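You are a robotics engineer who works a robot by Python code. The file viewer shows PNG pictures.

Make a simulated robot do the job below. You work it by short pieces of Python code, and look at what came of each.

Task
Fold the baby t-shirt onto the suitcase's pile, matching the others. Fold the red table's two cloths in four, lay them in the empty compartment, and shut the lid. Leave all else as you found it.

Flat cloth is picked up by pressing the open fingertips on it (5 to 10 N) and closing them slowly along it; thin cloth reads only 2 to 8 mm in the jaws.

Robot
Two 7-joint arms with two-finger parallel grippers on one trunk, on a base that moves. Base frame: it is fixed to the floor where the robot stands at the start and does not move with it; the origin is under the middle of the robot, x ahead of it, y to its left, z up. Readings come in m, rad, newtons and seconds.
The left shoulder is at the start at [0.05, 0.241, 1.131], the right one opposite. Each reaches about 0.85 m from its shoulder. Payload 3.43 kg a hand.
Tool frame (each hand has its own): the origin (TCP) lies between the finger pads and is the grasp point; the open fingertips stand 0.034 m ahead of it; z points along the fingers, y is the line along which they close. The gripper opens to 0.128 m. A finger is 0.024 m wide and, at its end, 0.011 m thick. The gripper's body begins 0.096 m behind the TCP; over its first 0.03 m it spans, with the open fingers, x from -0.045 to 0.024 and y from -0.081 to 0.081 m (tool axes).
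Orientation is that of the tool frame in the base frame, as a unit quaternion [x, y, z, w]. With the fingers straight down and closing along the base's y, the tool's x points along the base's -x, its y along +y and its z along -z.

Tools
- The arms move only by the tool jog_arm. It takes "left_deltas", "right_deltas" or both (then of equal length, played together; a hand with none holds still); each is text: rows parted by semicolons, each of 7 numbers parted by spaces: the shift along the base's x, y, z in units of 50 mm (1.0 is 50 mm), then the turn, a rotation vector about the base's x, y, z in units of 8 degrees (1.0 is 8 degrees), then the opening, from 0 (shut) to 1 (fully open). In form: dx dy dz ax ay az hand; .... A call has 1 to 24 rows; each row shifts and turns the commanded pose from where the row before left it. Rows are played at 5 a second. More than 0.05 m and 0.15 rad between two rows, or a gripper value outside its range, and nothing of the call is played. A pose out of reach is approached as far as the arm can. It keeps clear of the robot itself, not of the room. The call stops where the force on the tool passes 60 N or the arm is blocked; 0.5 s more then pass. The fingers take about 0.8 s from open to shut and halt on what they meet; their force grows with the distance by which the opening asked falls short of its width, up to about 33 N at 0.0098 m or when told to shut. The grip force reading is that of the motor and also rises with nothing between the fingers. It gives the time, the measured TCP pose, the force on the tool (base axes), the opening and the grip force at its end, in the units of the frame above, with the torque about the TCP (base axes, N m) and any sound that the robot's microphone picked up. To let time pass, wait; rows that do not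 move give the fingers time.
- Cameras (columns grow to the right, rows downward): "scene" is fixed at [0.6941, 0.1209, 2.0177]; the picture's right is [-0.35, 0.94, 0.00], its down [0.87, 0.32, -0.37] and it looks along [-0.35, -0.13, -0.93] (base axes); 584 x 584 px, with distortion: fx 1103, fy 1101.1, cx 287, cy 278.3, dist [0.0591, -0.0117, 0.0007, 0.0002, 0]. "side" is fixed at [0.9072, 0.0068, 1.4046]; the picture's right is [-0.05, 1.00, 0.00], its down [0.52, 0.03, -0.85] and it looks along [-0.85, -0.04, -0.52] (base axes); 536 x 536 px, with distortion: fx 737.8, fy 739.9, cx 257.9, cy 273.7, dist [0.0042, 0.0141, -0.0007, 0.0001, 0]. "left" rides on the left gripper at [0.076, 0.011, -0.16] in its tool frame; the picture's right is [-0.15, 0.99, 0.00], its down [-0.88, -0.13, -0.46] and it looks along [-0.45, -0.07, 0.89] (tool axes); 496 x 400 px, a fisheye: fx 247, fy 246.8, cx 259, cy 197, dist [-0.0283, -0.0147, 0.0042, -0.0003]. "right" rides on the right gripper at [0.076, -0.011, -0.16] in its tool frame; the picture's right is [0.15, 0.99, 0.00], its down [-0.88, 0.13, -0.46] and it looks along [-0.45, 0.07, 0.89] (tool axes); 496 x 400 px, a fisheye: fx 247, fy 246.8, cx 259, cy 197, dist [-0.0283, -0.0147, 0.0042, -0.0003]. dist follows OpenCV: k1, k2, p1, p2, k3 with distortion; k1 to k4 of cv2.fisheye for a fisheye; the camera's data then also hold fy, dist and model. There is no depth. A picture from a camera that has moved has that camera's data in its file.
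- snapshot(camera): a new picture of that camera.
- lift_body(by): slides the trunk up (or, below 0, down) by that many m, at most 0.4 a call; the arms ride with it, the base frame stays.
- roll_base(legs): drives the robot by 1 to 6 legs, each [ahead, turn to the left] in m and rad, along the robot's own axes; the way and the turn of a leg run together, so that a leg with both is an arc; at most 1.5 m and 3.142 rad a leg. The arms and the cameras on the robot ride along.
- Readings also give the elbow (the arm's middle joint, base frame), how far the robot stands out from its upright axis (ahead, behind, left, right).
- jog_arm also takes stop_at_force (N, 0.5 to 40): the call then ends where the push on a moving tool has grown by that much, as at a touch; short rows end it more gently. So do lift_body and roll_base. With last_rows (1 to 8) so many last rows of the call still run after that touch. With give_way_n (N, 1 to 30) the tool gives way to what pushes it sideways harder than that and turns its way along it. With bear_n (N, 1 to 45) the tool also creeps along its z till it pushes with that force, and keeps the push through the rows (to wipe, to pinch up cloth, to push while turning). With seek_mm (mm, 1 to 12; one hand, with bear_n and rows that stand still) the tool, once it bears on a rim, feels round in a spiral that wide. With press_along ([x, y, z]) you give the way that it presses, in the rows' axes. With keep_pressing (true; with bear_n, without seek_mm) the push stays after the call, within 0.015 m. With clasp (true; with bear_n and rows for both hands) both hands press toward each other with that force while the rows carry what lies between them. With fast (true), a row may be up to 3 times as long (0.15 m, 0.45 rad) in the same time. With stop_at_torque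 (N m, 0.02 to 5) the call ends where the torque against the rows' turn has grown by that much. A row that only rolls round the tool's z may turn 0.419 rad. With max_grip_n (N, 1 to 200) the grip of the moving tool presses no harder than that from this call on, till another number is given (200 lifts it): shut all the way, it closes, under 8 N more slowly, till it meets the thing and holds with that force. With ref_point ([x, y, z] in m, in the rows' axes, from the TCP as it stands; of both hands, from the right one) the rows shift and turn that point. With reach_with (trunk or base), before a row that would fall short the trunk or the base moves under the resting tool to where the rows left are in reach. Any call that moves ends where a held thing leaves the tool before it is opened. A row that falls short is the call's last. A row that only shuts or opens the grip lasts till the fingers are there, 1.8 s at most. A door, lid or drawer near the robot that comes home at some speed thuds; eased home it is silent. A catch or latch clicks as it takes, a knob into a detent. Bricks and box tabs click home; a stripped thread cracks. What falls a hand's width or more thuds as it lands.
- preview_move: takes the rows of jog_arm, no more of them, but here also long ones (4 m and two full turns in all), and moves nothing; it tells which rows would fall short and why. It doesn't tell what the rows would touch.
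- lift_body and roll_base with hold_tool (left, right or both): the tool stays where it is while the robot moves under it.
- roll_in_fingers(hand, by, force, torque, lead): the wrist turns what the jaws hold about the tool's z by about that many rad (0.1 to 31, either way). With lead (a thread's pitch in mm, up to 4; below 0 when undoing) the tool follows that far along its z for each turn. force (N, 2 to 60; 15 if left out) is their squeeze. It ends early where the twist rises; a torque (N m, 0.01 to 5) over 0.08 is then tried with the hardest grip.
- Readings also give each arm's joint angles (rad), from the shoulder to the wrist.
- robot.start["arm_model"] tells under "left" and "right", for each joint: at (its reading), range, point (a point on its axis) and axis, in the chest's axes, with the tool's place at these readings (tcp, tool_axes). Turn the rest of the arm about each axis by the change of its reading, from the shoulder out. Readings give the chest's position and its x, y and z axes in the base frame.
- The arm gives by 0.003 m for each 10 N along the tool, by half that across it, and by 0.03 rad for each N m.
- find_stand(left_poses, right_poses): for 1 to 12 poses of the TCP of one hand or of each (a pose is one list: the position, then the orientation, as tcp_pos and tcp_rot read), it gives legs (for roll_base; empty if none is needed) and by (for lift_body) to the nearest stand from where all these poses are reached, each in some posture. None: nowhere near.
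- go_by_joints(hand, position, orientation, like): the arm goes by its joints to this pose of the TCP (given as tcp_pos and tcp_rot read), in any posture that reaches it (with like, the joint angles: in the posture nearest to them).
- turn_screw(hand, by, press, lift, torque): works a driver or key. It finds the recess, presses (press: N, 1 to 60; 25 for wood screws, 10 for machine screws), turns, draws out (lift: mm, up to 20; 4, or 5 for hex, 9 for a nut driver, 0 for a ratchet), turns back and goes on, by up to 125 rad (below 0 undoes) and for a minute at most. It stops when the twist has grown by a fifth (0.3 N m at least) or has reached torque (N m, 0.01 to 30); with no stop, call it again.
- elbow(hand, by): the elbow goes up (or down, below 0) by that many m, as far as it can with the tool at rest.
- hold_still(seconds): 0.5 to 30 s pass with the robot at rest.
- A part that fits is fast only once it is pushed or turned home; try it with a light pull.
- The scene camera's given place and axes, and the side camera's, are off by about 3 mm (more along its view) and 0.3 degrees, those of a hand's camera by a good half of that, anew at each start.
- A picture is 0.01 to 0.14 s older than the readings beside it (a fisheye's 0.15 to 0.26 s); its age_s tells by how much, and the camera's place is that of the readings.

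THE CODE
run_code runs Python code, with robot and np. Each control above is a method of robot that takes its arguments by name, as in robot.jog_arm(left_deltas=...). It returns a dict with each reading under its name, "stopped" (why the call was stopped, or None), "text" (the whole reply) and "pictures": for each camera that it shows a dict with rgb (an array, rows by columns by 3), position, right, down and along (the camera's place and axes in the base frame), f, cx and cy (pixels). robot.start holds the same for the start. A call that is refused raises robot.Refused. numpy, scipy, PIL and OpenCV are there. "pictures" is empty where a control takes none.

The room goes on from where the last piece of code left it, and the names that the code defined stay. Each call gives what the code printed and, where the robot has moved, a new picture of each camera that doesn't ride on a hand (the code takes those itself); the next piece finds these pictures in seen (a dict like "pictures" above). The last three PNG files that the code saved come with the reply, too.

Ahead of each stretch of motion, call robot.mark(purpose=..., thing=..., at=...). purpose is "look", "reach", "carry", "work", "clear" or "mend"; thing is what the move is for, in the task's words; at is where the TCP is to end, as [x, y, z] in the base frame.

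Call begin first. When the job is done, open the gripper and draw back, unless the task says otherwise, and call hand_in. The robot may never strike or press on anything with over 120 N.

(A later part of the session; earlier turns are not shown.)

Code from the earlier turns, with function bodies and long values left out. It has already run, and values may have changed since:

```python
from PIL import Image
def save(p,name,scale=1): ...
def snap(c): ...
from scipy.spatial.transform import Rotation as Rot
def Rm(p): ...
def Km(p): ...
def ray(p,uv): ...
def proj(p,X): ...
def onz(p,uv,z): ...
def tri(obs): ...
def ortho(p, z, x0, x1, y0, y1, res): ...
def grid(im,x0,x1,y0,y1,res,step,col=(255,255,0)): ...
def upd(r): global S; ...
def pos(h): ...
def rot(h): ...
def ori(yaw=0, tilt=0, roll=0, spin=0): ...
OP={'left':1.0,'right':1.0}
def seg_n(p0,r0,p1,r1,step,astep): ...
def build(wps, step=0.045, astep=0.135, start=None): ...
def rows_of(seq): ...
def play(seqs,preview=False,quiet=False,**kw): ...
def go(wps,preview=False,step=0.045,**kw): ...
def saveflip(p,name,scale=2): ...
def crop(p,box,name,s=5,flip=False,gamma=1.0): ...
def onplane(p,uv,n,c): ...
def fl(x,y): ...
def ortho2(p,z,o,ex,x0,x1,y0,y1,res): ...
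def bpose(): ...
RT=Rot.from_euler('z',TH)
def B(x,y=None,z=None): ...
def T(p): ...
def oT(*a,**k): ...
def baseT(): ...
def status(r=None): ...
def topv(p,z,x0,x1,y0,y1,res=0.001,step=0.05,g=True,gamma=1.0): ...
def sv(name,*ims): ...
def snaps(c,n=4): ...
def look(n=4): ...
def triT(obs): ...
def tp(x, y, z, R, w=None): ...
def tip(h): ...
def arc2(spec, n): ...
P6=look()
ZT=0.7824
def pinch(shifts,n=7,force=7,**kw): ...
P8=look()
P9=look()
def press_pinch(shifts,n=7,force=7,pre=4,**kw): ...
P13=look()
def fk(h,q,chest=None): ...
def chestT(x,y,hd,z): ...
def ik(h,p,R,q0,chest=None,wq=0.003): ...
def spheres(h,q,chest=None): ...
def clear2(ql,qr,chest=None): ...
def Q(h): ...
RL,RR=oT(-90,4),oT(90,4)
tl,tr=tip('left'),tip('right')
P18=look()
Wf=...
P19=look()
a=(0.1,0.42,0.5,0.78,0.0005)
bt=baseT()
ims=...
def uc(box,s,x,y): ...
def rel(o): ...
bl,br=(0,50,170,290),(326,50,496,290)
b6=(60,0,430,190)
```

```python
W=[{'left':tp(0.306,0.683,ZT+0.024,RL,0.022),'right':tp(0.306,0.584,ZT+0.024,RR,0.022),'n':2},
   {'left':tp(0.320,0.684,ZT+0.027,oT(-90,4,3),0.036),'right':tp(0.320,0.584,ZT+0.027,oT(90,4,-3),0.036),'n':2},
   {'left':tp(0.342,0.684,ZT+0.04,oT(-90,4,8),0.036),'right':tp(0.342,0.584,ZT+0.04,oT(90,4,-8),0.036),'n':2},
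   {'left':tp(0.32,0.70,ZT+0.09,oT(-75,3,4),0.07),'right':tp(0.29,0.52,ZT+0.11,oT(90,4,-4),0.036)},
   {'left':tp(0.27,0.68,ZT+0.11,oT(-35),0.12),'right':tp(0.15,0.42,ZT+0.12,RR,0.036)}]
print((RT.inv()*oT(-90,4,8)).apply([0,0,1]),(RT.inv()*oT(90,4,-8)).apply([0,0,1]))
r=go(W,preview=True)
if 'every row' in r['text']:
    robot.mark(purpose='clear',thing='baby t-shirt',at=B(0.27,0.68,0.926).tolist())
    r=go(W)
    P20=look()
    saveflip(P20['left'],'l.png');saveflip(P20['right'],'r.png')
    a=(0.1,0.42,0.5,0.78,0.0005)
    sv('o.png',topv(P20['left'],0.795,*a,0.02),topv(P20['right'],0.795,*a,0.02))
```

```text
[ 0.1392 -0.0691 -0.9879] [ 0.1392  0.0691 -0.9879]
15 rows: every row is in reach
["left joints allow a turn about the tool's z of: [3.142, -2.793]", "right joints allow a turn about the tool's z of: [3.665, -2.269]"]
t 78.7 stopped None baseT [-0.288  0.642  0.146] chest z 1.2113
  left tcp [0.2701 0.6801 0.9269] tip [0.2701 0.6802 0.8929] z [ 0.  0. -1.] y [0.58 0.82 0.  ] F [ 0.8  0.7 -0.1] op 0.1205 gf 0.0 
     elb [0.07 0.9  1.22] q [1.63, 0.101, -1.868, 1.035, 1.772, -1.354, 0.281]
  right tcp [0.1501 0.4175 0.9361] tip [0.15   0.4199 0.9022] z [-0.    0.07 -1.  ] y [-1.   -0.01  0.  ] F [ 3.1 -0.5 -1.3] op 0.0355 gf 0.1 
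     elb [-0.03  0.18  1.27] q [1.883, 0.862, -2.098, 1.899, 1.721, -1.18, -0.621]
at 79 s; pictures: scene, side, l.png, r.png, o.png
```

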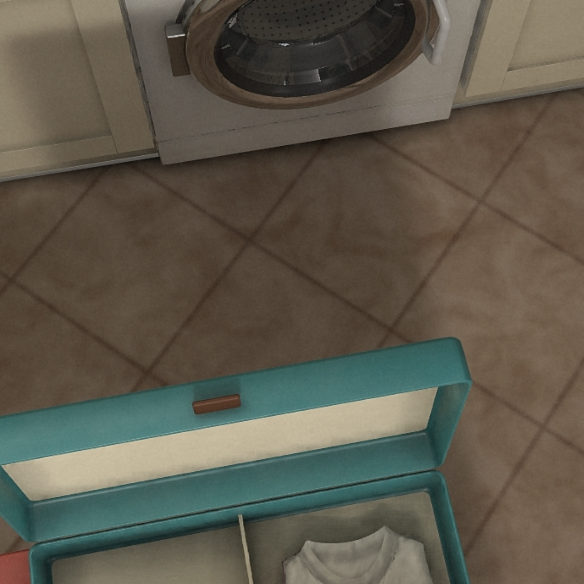

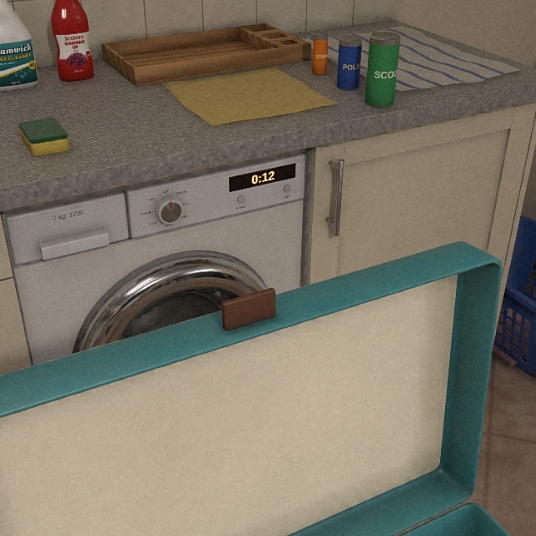

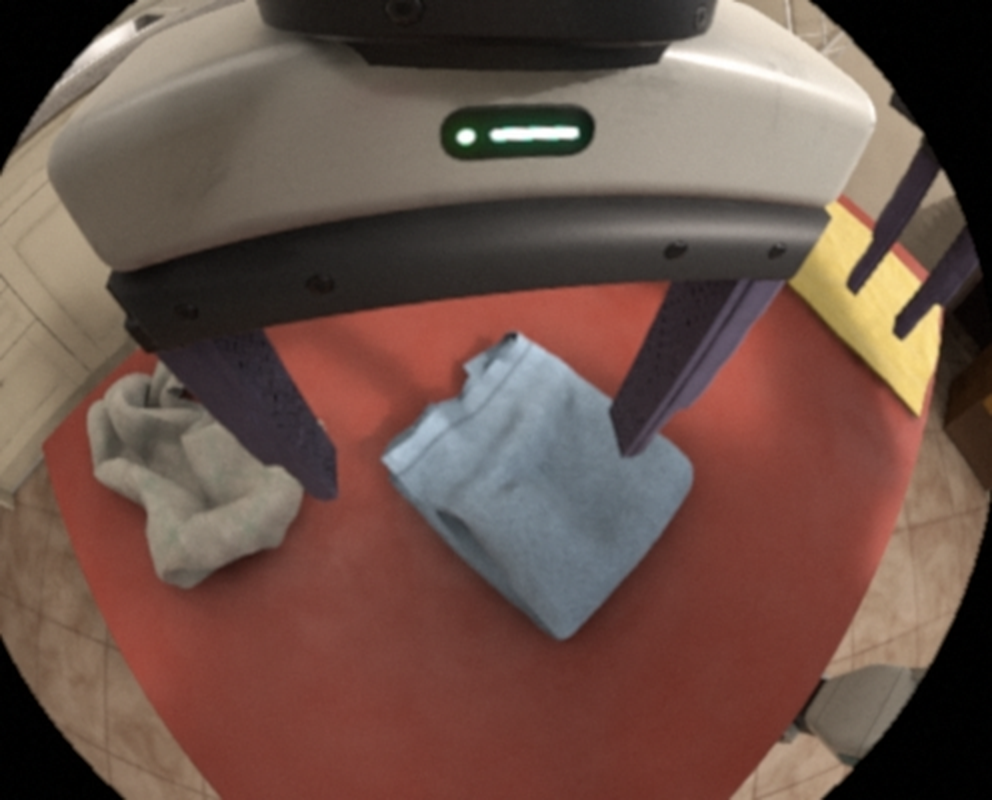

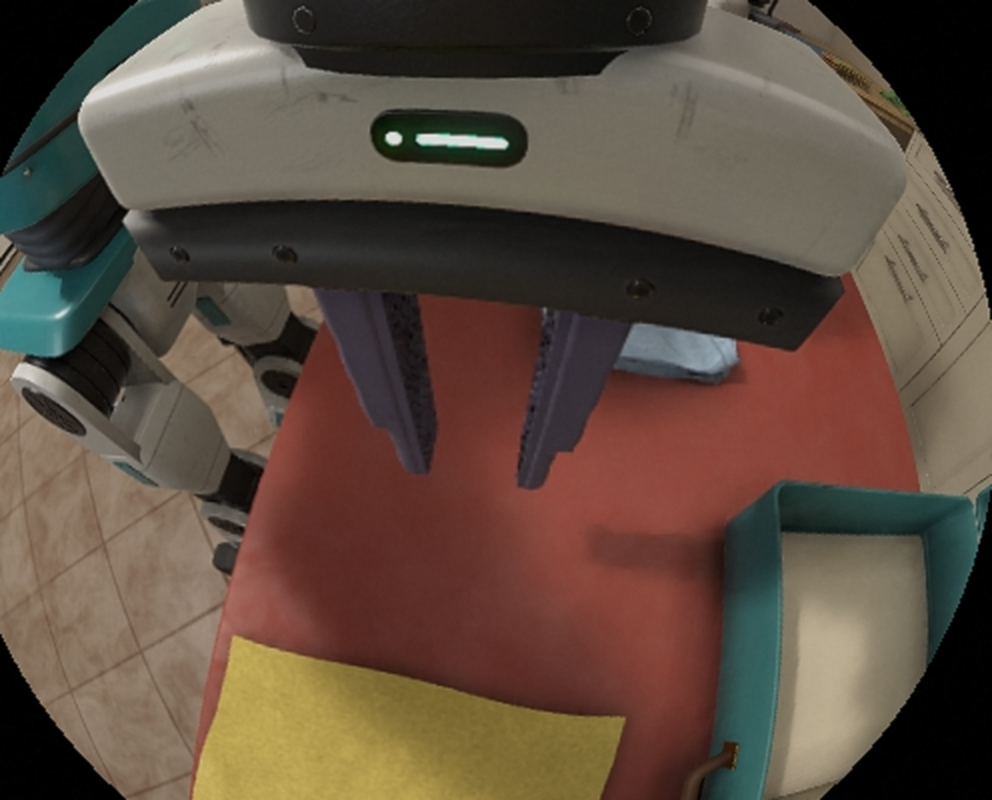

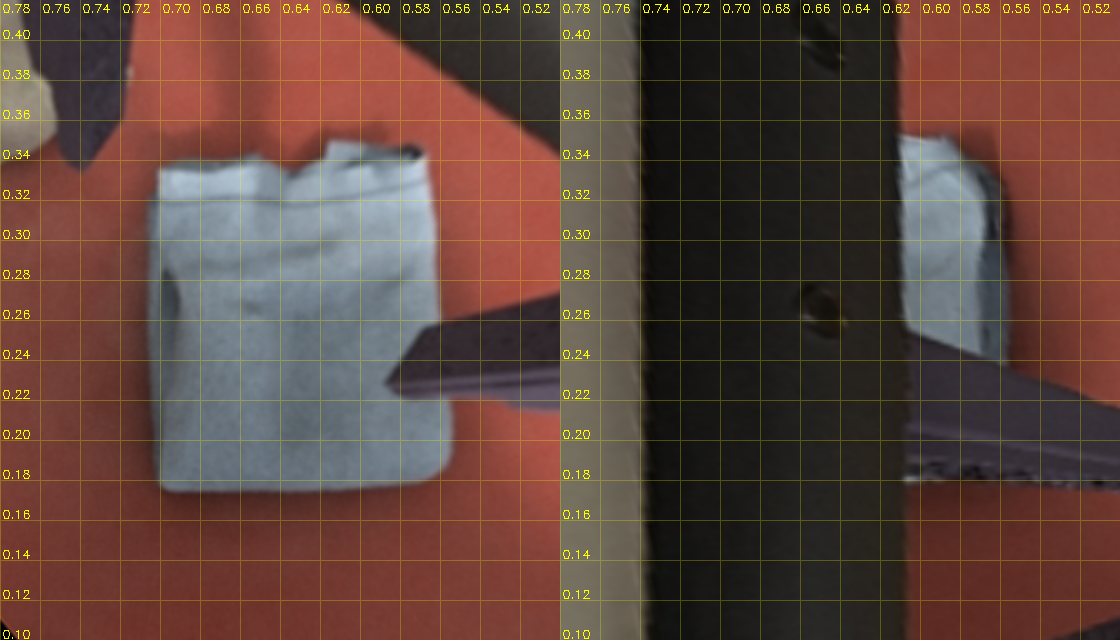

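```python
cx,cy=0.259,0.633
robot.mark(purpose='reach',thing='baby t-shirt',at=B(cx,cy,0.822).tolist())
W=[{'left':tp(cx,cy+0.005,0.835,oT(42),0.12)},{'left':tp(cx,cy,0.815,oT(52),0.12)},{'left':tp(cx,cy,0.795,oT(52),0.12),'n':2}]
go(W,quiet=True)
r=go([{'left':(None,None,None),'n':4}],bear_n=5)
def spin(h,deg,n,shift=(0,0),**kw):
    p=pos(h);R=rot(h);seq=[(p,R,OP[h])]
    for i in range(1,n+1): seq.append((p+RT.apply([shift[0],shift[1],0])*i/n,Rot.from_euler('z',deg*i/n,degrees=True)*R,OP[h]))
    return play({h:seq},**kw)
P21=look()
robot.mark(purpose='work',thing='baby t-shirt',at=B(cx,cy,0.822).tolist())
r=spin('left',-56,7,bear_n=5)
P22=look()
sv('c.png',*[np.array(crop(p['left'],(60,20,440,290),None,2,flip=True,gamma=0.8)) for p in(P21,P22)])
a=(0.1,0.42,0.48,0.80,0.0005)
sv('o.png',topv(P21['left'],0.795,*a,0.02),topv(P22['left'],0.795,*a,0.02))
```

```text
["left joints allow a turn about the tool's z of: [4.712, -1.222]"]
["left joints allow a turn about the tool's z of: [4.712, -1.222]"]
t 82.8 stopped None baseT [-0.288  0.642  0.146] chest z 1.2092
  left tcp [0.2588 0.6332 0.8263] tip [0.2588 0.6331 0.7923] z [ 0. -0. -1.] y [-0.79  0.62 -0.  ] F [ 0.6 -0.2  2.7] op 0.1205 gf 0.1 
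     elb [0.07 0.84 1.17] q [1.454, -0.086, -1.974, 0.819, 1.761, -1.204, 1.791]
  right tcp [0.1501 0.4177 0.9362] tip [0.1501 0.4201 0.9023] z [-0.    0.07 -1.  ] y [-1.   -0.01  0.  ] F [ 3.8 -0.2 -0.8] op 0.0355 gf 0.1 
     elb [-0.03  0.18  1.27] q [1.887, 0.862, -2.096, 1.899, 1.724, -1.183, -0.621]
["left joints allow a turn about the tool's z of: [3.665, -2.094]"]
t 84.7 stopped None baseT [-0.288  0.642  0.146] chest z 1.2092
  left tcp [0.2589 0.633  0.8245] tip [0.2588 0.6331 0.7905] z [-0.01  0.   -1.  ] y [0.07 1.   0.  ] F [-1.3 -0.5  4.3] op 0.1203 gf 0.0 
     elb [0.06 0.84 1.16] q [1.414, -0.084, -1.89, 0.796, 1.676, -1.248, 0.812]
  right tcp [0.1498 0.4176 0.9363] tip [0.1498 0.42   0.9024] z [-0.    0.07 -1.  ] y [-1.   -0.01  0.  ] F [ 3.8 -0.2 -0.8] op 0.0355 gf 0.1 
     elb [-0.03  0.18  1.27] q [1.887, 0.862, -2.096, 1.899, 1.724, -1.183, -0.621]
at 85 s; pictures: scene, side, c.png, o.png
```

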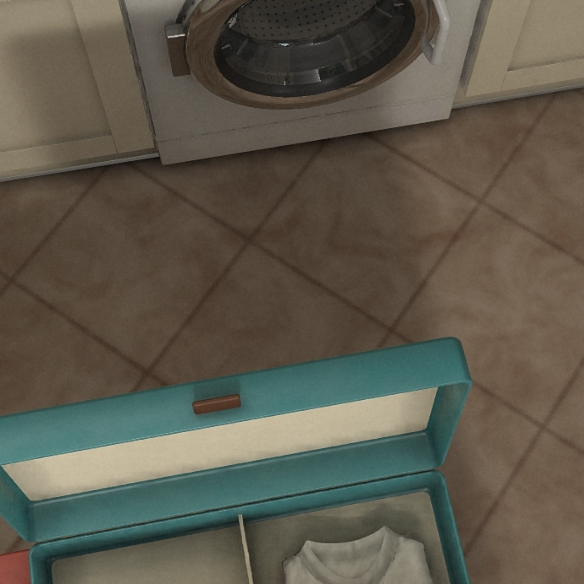

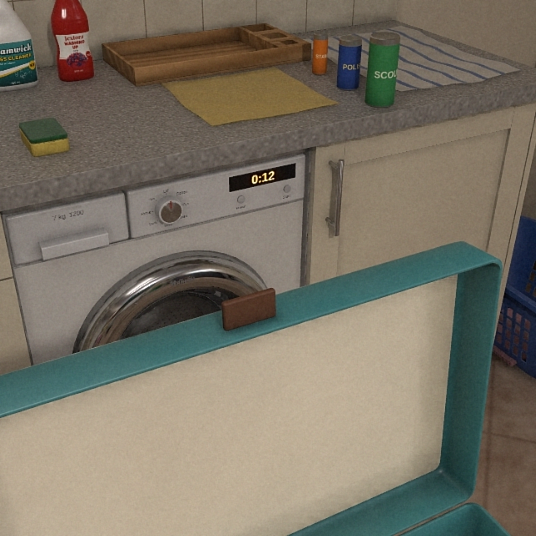

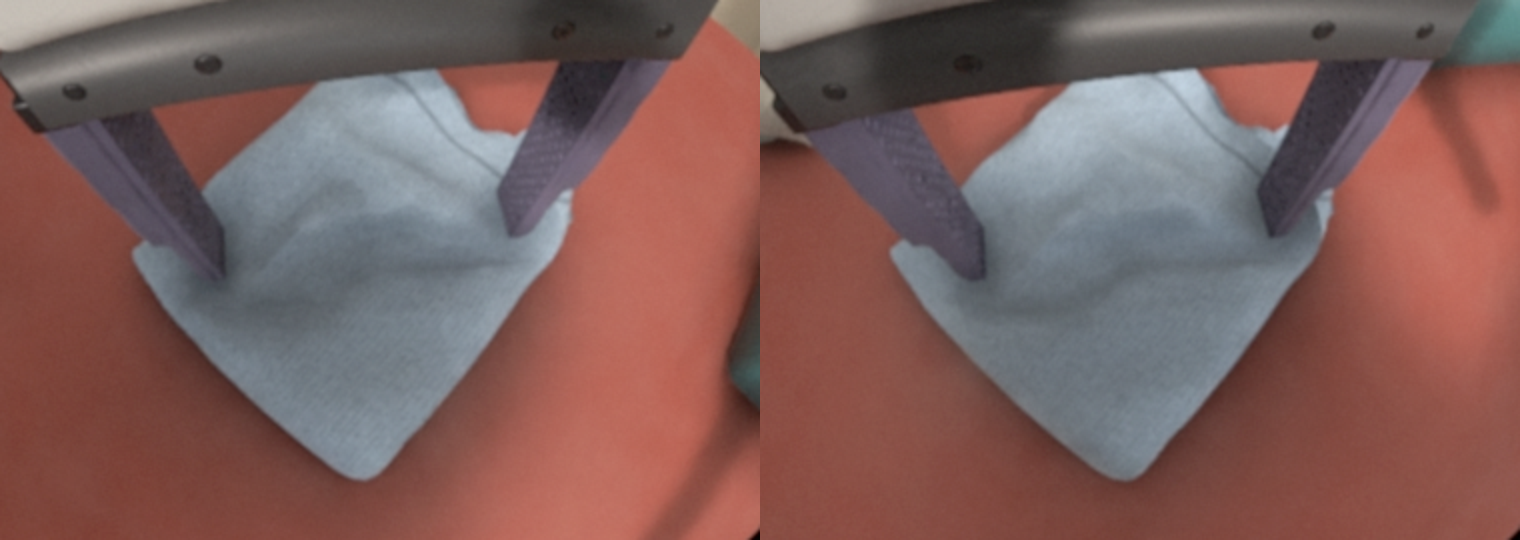

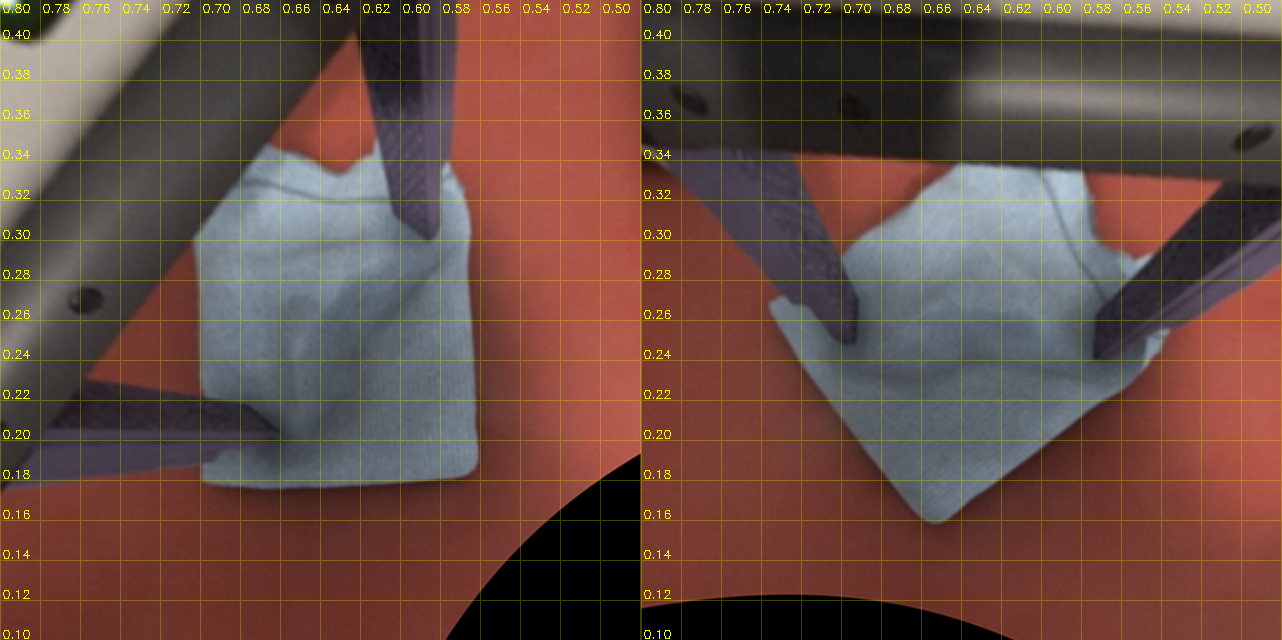

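```python
r=spin('left',-125,13,bear_n=5)
P23=look()
robot.mark(purpose='reach',thing='baby t-shirt',at=B(0.2,0.682,0.825).tolist())
W=[{'left':tp(cx,cy,0.835,oT(-129),0.12),'n':2},
   {'left':tp(0.215,0.70,0.87,oT(-90,4),0.04),'right':tp(0.20,0.55,0.87,RR,0.04)}]
r=go(W)
P24=look()
a=(0.1,0.42,0.48,0.80,0.0005)
sv('o.png',topv(P23['left'],0.795,*a,0.02),topv(P24['left'],0.795,*a,0.02),topv(P24['right'],0.795,*a,0.02))
saveflip(P24['right'],'r.png');saveflip(P24['left'],'l.png')
```

```text
["left joints allow a turn about the tool's z of: [1.571, -4.363]"]
t 87.9 stopped None baseT [-0.288  0.642  0.146] chest z 1.2092
  left tcp [0.2599 0.6334 0.8241] tip [0.2601 0.6333 0.7901] z [ 0.01 -0.   -1.  ] y [ 0.78 -0.63  0.01] F [1.1 2.  6.5] op 0.1203 gf 0.0 
     elb [0.06 0.85 1.14] q [1.36, -0.061, -1.759, 0.812, 1.532, -1.295, -1.358]
  right tcp [0.1499 0.4177 0.9364] tip [0.1498 0.4201 0.9025] z [-0.    0.07 -1.  ] y [-1.   -0.01  0.  ] F [ 4.3 -0.6 -0.4] op 0.0355 gf 0.1 
     elb [-0.03  0.18  1.27] q [1.887, 0.862, -2.096, 1.899, 1.724, -1.183, -0.621]
["left joints allow a turn about the tool's z of: [2.443, -3.491]", "right joints allow a turn about the tool's z of: [3.665, -2.443]"]
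t 90.1 stopped None baseT [-0.288  0.642  0.146] chest z 1.2123
  left tcp [0.2144 0.7022 0.9008] tip [0.2141 0.6998 0.8669] z [-0.01 -0.07 -1.  ] y [ 1.    0.   -0.01] F [0.3 0.7 0.1] op 0.0399 gf 0.2 
     elb [0.06 0.97 1.19] q [1.504, 0.342, -1.717, 1.415, 1.576, -1.337, -0.504]
  right tcp [0.2007 0.5476 0.9038] tip [0.2005 0.5499 0.8699] z [-0.01  0.07 -1.  ] y [-1.   -0.    0.01] F [ 2.1 -1.5  0. ] op 0.0385 gf 0.1 
     elb [0.05 0.29 1.25] q [1.733, 0.41, -2.035, 1.557, 1.778, -1.122, -0.501]
at 90 s; pictures: scene, side, o.png, r.png, l.png
```

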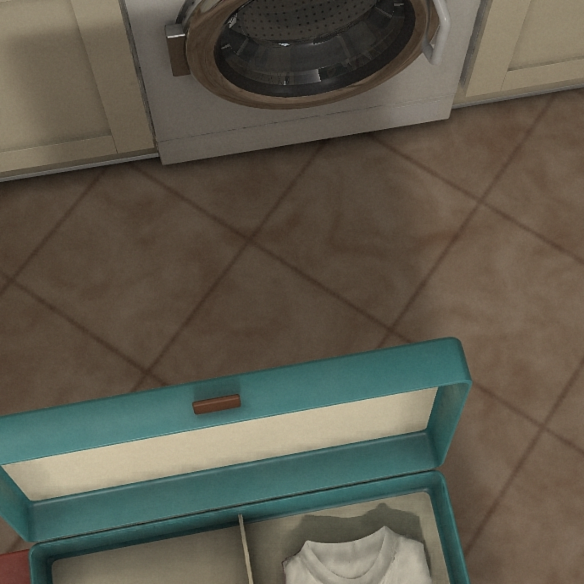

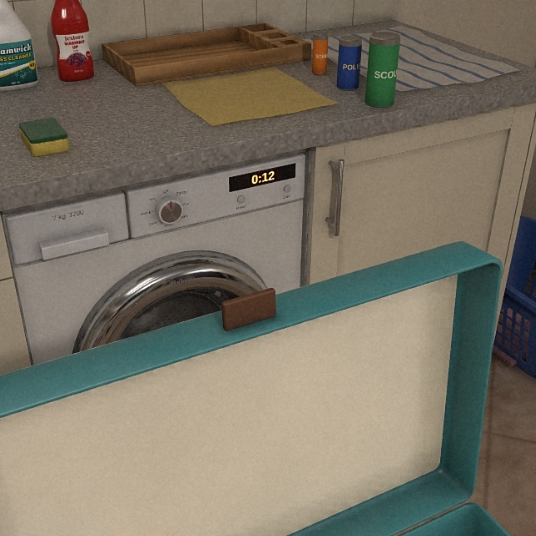

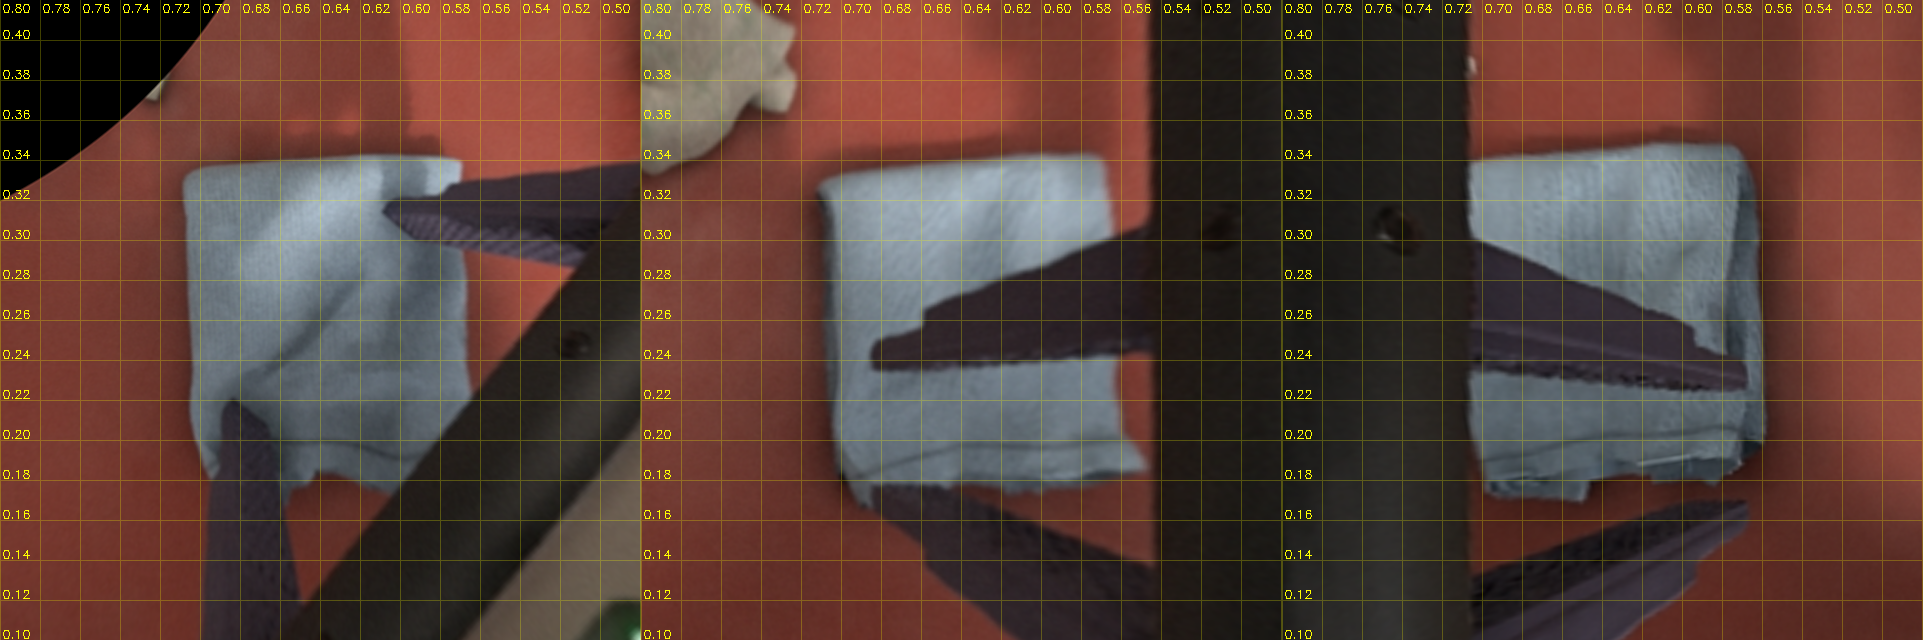

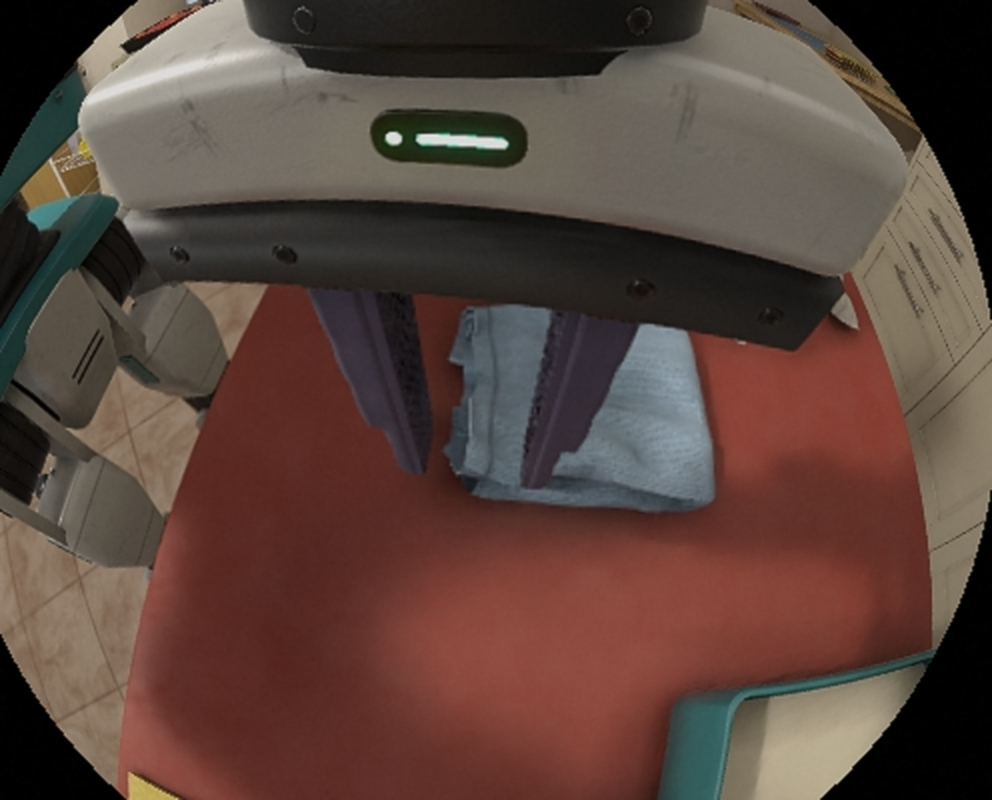

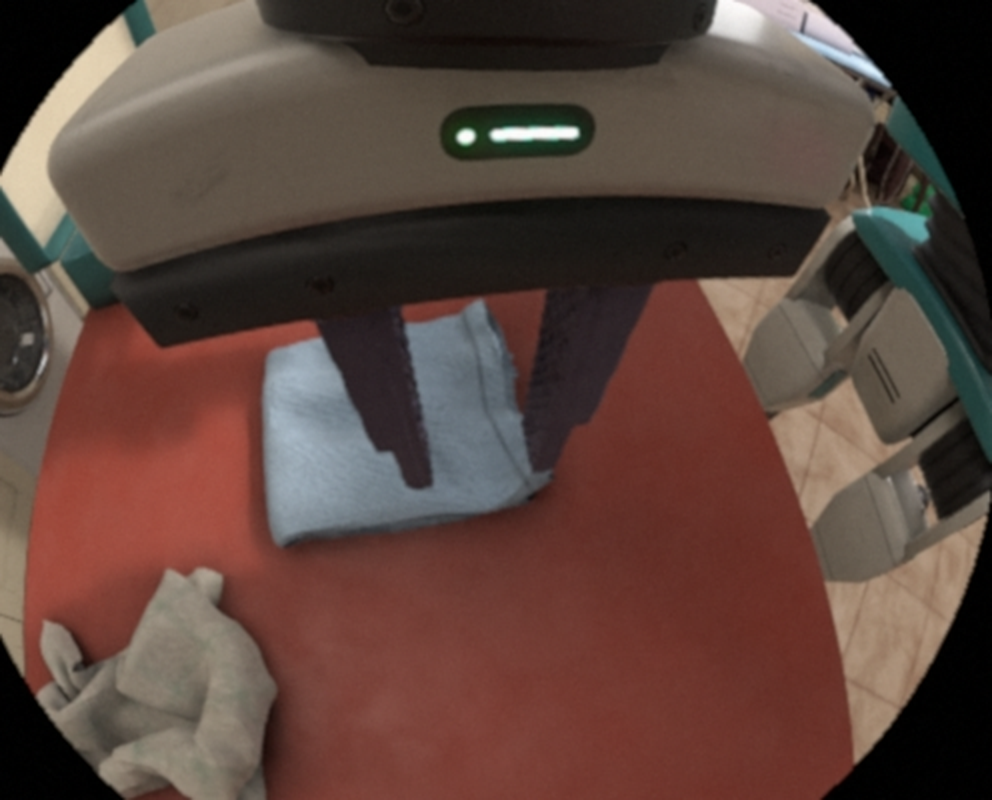

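```python
go([{'left':tp(0.2105,0.683,0.825,RL,0.04),'right':tp(0.2145,0.581,0.825,RR,0.04)},
    {'left':tp(0.2105,0.682,0.794,RL,0.04),'right':tp(0.2145,0.581,0.794,RR,0.04),'n':2}],quiet=True)
r=go([{'left':(None,None,None),'right':(None,None,None),'n':4}],bear_n=8)
P25=look()
r=pinch({'left':(0.010,0),'right':(0.010,0)},n=8,force=8)
P26=look()
Image.fromarray(np.vstack([np.hstack([np.array(crop(p[c],(150,110,370,250),None,4,flip=True,gamma=0.8)) for c in('left','right')]) for p in(P25,P26)])).save('c.png')
```

```text
["left joints allow a turn about the tool's z of: [2.443, -3.491]", "right joints allow a turn about the tool's z of: [3.665, -2.443]"]
["left joints allow a turn about the tool's z of: [2.443, -3.491]", "right joints allow a turn about the tool's z of: [3.665, -2.443]"]
t 92.5 stopped None baseT [-0.289  0.642  0.146] chest z 1.2125
  left tcp [0.2108 0.6837 0.8219] tip [0.211  0.6813 0.788 ] z [ 0.01 -0.07 -1.  ] y [ 1.   -0.    0.01] F [-0.8  1.3  7.3] op 0.0398 gf 0.0 
     elb [0.06 0.94 1.14] q [1.358, 0.258, -1.761, 1.302, 1.464, -1.218, -0.506]
  right tcp [0.215  0.5798 0.8216] tip [0.2154 0.5822 0.7877] z [ 0.01  0.07 -1.  ] y [-1.    0.01 -0.01] F [ 1.4 -4.1  8.1] op 0.0385 gf 0.0 
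     elb [0.07 0.34 1.19] q [1.539, 0.264, -2.049, 1.344, 1.681, -1.023, -0.501]
["left joints allow a turn about the tool's z of: [2.443, -3.491]", "right joints allow a turn about the tool's z of: [3.665, -2.443]"]
t 94.8 stopped None baseT [-0.288  0.642  0.146] chest z 1.2123
  left tcp [0.2193 0.6827 0.8221] tip [0.2194 0.6802 0.7882] z [ 0.   -0.07 -1.  ] y [1. 0. 0.] F [-1.9 -0.3  8.6] op 0.0077 gf 5.2 
     elb [0.06 0.94 1.14] q [1.354, 0.239, -1.751, 1.253, 1.475, -1.223, -0.538]
  right tcp [0.2245 0.5798 0.8216] tip [0.225  0.5824 0.7877] z [ 0.01  0.08 -1.  ] y [-1.    0.01 -0.01] F [-0.7 -1.6  6.9] op 0.0075 gf 7.3 
     elb [0.07 0.34 1.19] q [1.524, 0.253, -2.032, 1.293, 1.696, -1.035, -0.546]
at 95 s; pictures: scene, side, c.png
```

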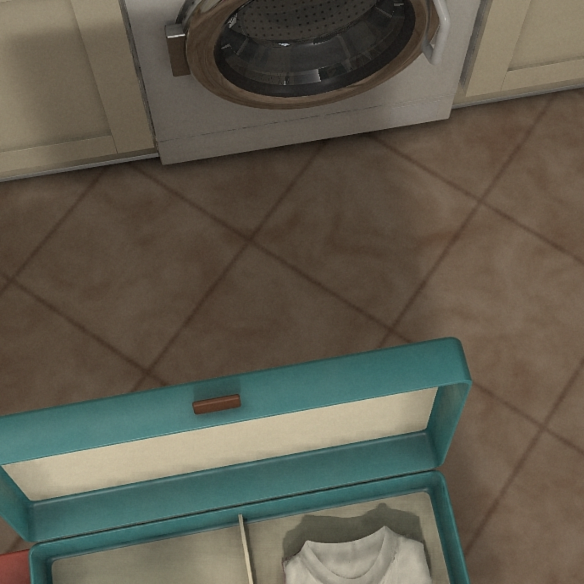

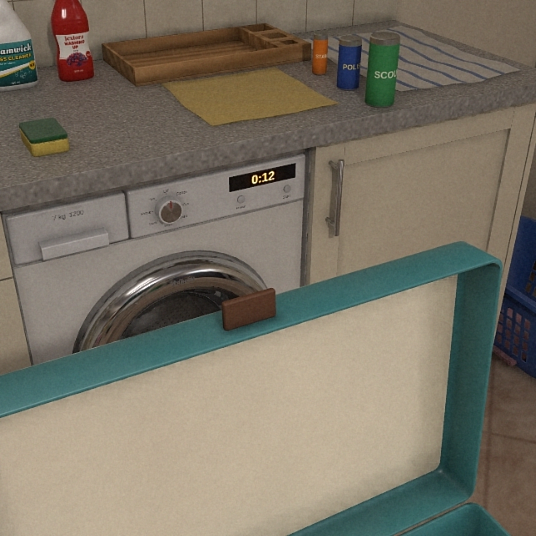

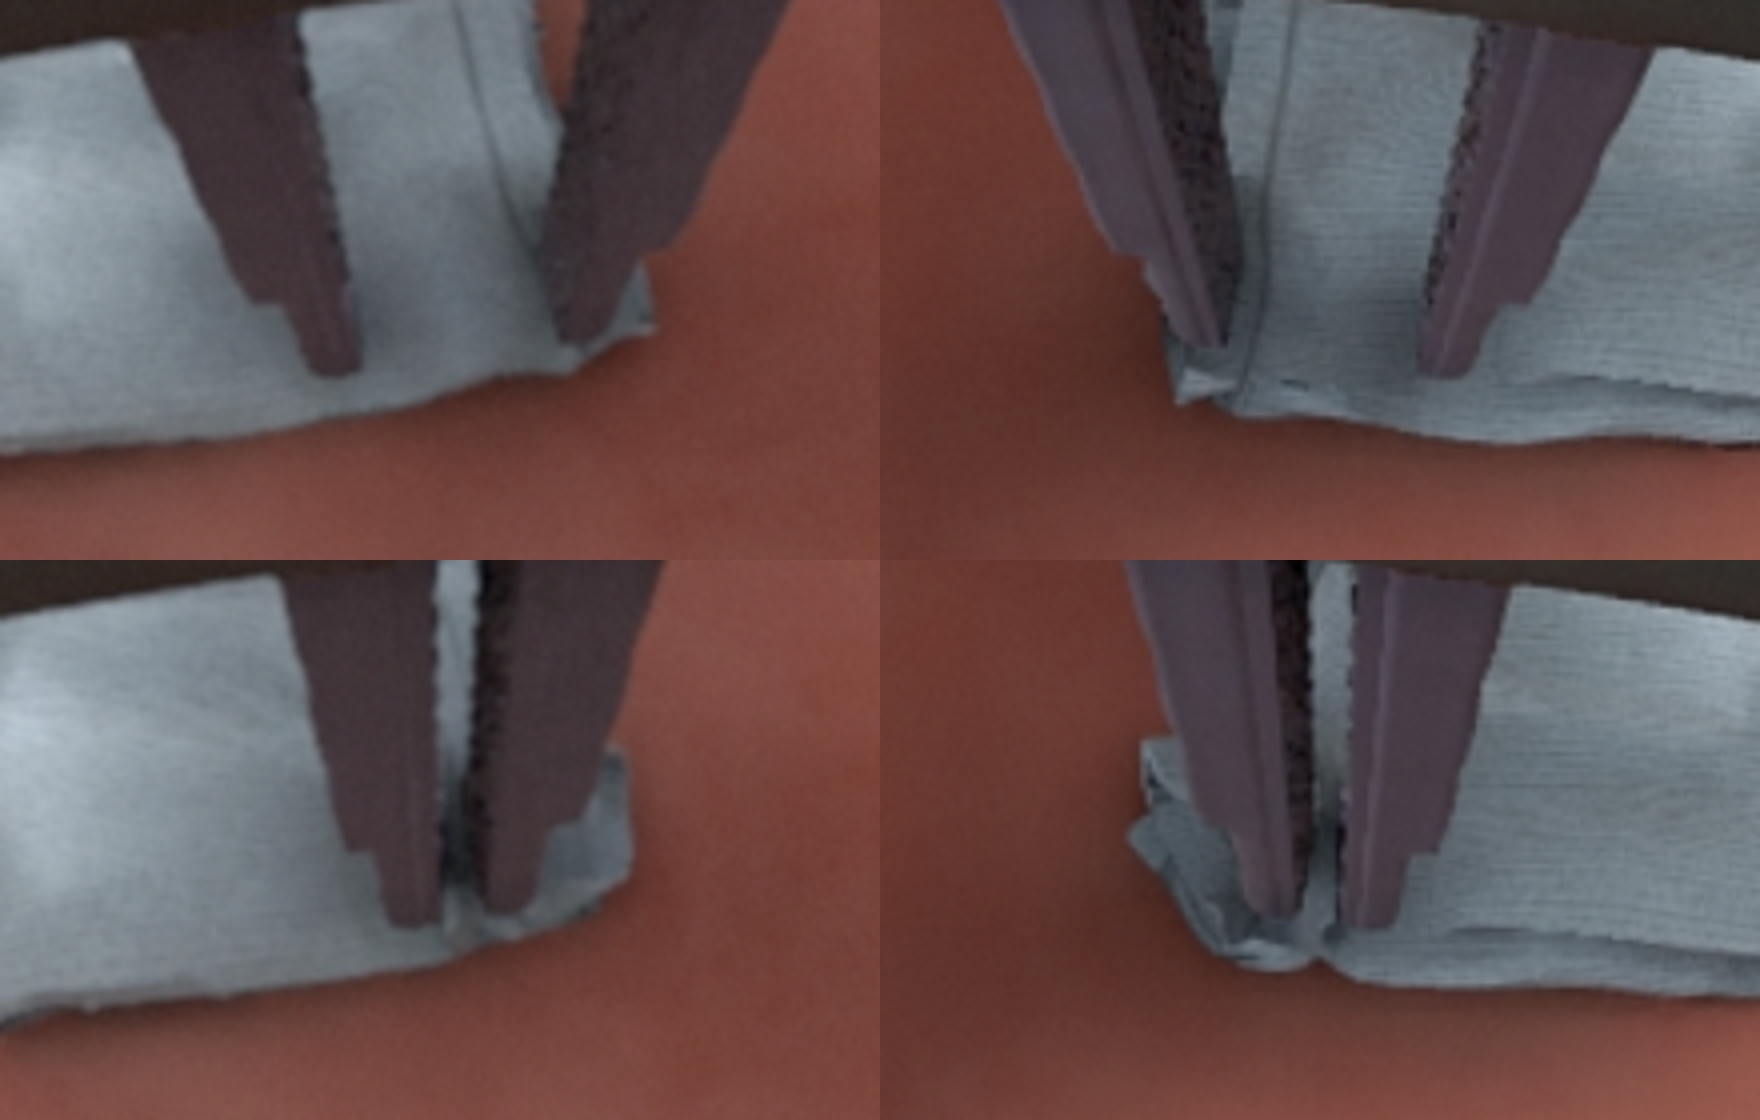

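```python
a=(0.15,0.29,0.53,0.73,0.00025)
Image.fromarray(np.vstack([np.hstack([topv(p[c],0.788,*a,0.02,gamma=0.75) for c in('left','right')]) for p in(P25,P26)])).save('o.png')
```

```text
at 95 s; pictures: o.png
```

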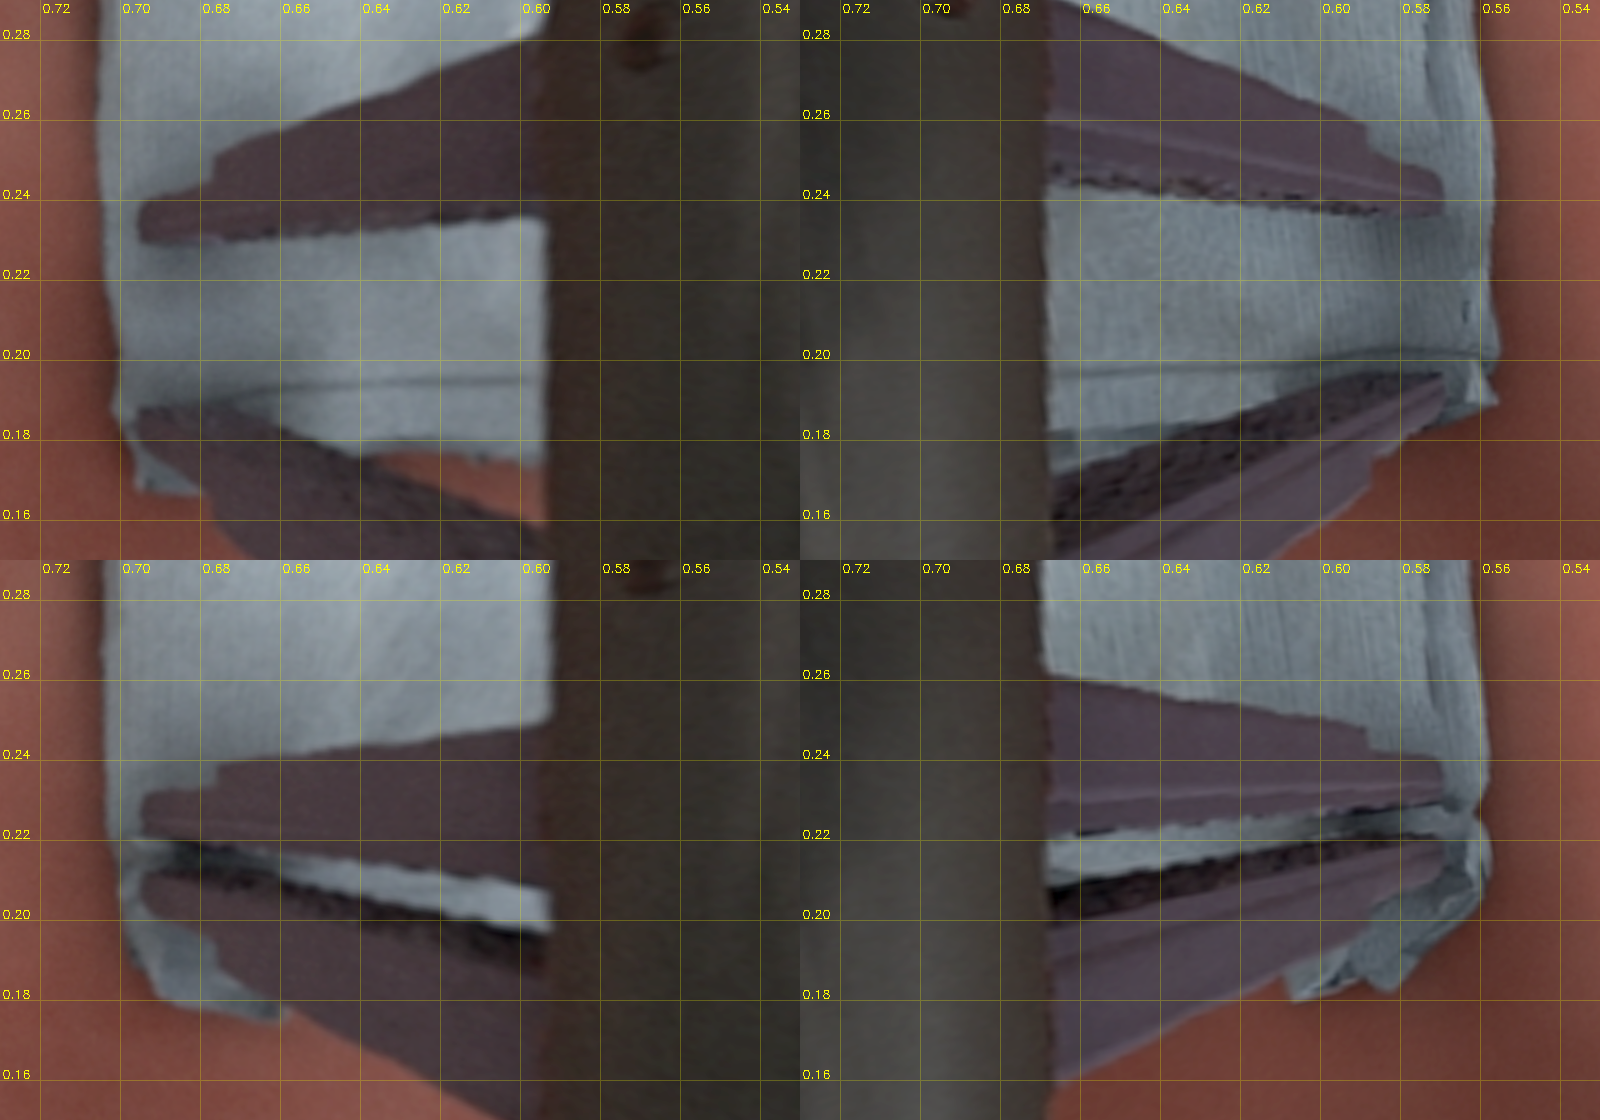

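```python
robot.mark(purpose='carry',thing='baby t-shirt',at=B(0.49,0.165,0.87).tolist())
tl,tr=tip('left'),tip('right')
r=go([{'left':(None,None,0),'right':(None,None,0),'n':2},{'left':tp(tl[0]+0.005,tl[1],0.822,RL),'right':tp(tr[0]+0.005,tr[1],0.822,RR),'n':3}])
P27=look()
sv('c.png',*[np.array(crop(P27[c],(130,90,390,260),None,4,flip=True,gamma=0.75)) for c in('left','right')])
```

```text
["left joints allow a turn about the tool's z of: [2.443, -2.967]", "right joints allow a turn about the tool's z of: [3.665, -2.443]"]
t 96.7 stopped None baseT [-0.288  0.642  0.146] chest z 1.2123
  left tcp [0.2249 0.6828 0.8519] tip [0.2249 0.6806 0.818 ] z [-0.   -0.07 -1.  ] y [ 1. -0. -0.] F [0.8 0.1 0.2] op 0.0048 gf 33.2 
     elb [0.06 0.94 1.16] q [1.4, 0.246, -1.717, 1.271, 1.501, -1.286, -0.543]
  right tcp [0.2302 0.5795 0.8513] tip [0.2299 0.5817 0.8174] z [-0.01  0.06 -1.  ] y [-1.   -0.    0.01] F [ 3.7 -0.3 -0.4] op 0.0068 gf 4.8 
     elb [0.07 0.34 1.2 ] q [1.566, 0.258, -1.991, 1.288, 1.737, -1.117, -0.578]
at 97 s; pictures: scene, side
```

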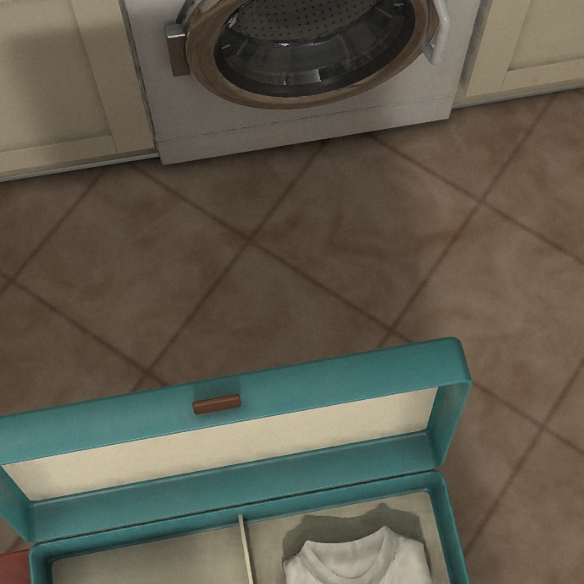

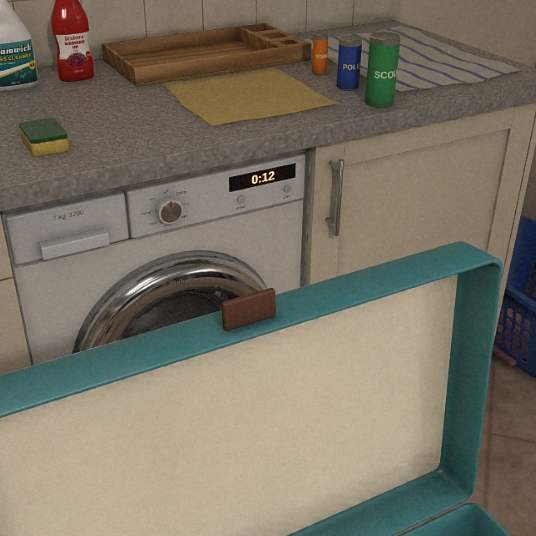

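View /workdir/runs/start0/c.png

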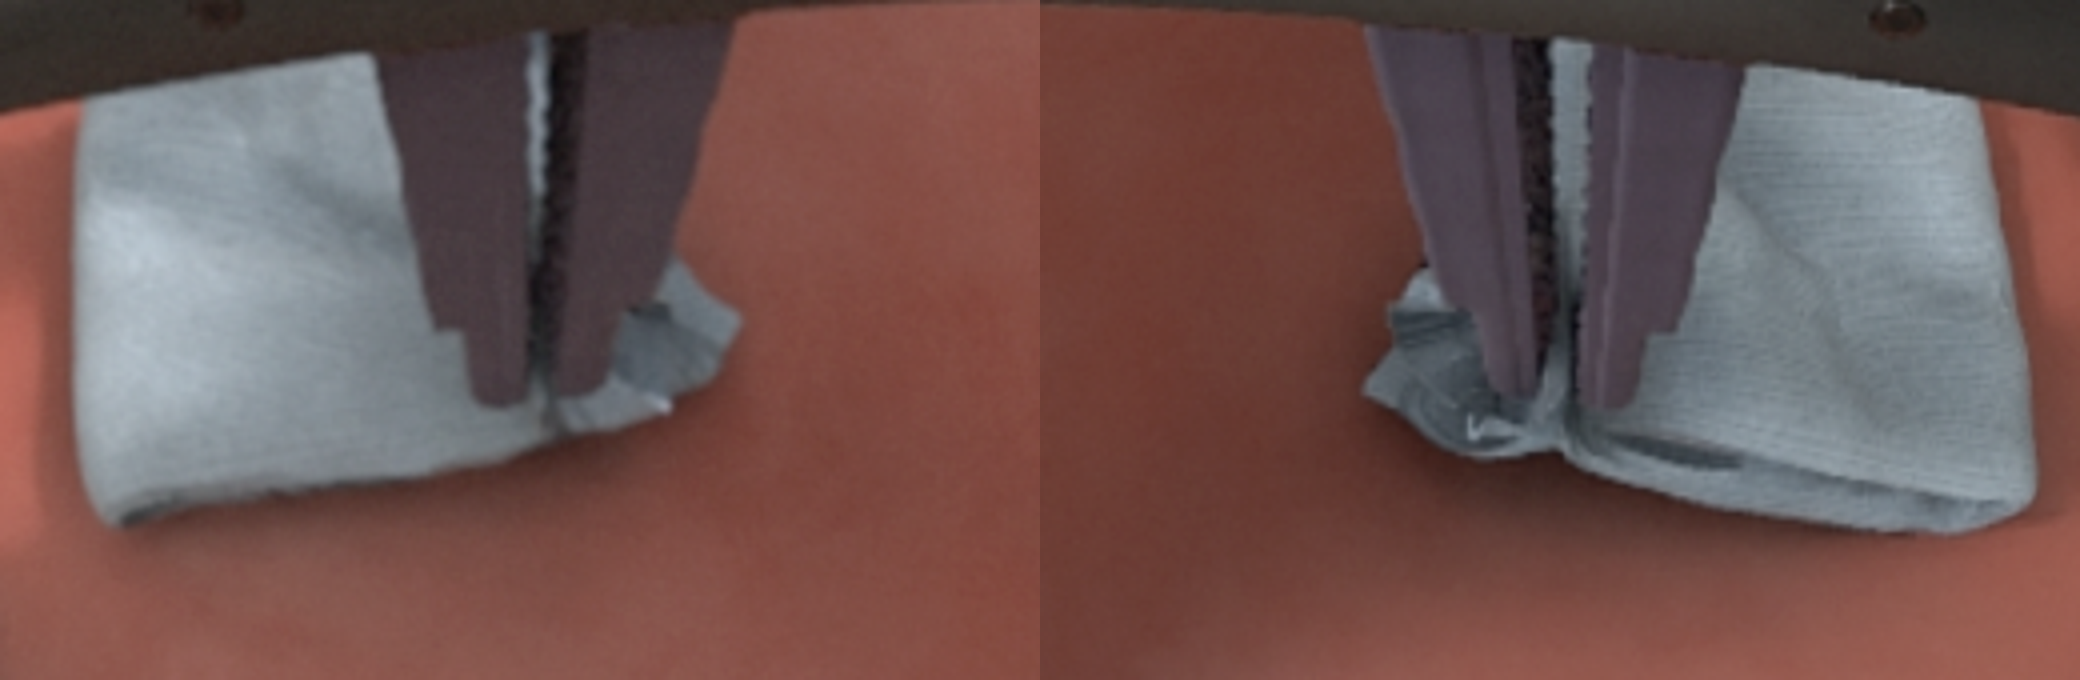

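```python
yl,yr=0.6815,0.581
W=[{'left':tp(0.245,yl,0.87,RL),'right':tp(0.248,yr,0.87,RR),'n':2},
   {'left':tp(0.26,yl,0.925,RL),'right':tp(0.261,yr,0.925,RR),'n':2},
   {'left':tp(0.235,yl+0.005,0.975,RL),'right':tp(0.235,yr+0.005,0.975,RR),'n':2},
   {'left':tp(0.19,yl+0.011,1.0,RL),'right':tp(0.19,yr+0.011,1.0,RR),'n':2}]
r=go(W)
P28=look()
saveflip(P28['right'],'r.png');saveflip(P28['left'],'l.png')
```

```text
["left joints allow a turn about the tool's z of: [2.618, -3.491]", "right joints allow a turn about the tool's z of: [3.84, -2.618]"]
t 98.7 stopped None baseT [-0.289  0.642  0.146] chest z 1.2103
  left tcp [0.1904 0.6948 1.0336] tip [0.1904 0.6925 0.9997] z [-0.   -0.07 -1.  ] y [ 1. -0.  0.] F [ 0.7 -0.8 -0.7] op 0.0048 gf 33.2 
     elb [0.05 0.98 1.25] q [1.688, 0.372, -1.545, 1.539, 1.705, -1.58, -0.407]
  right tcp [0.19   0.5893 1.033 ] tip [0.1901 0.5917 0.9991] z [ 0.    0.07 -1.  ] y [-1. -0. -0.] F [ 3.3 -1.4 -2.9] op 0.0068 gf 4.1 
     elb [0.05 0.31 1.3 ] q [1.904, 0.363, -1.838, 1.559, 1.915, -1.37, -0.436]
at 99 s; pictures: scene, side, r.png, l.png
```

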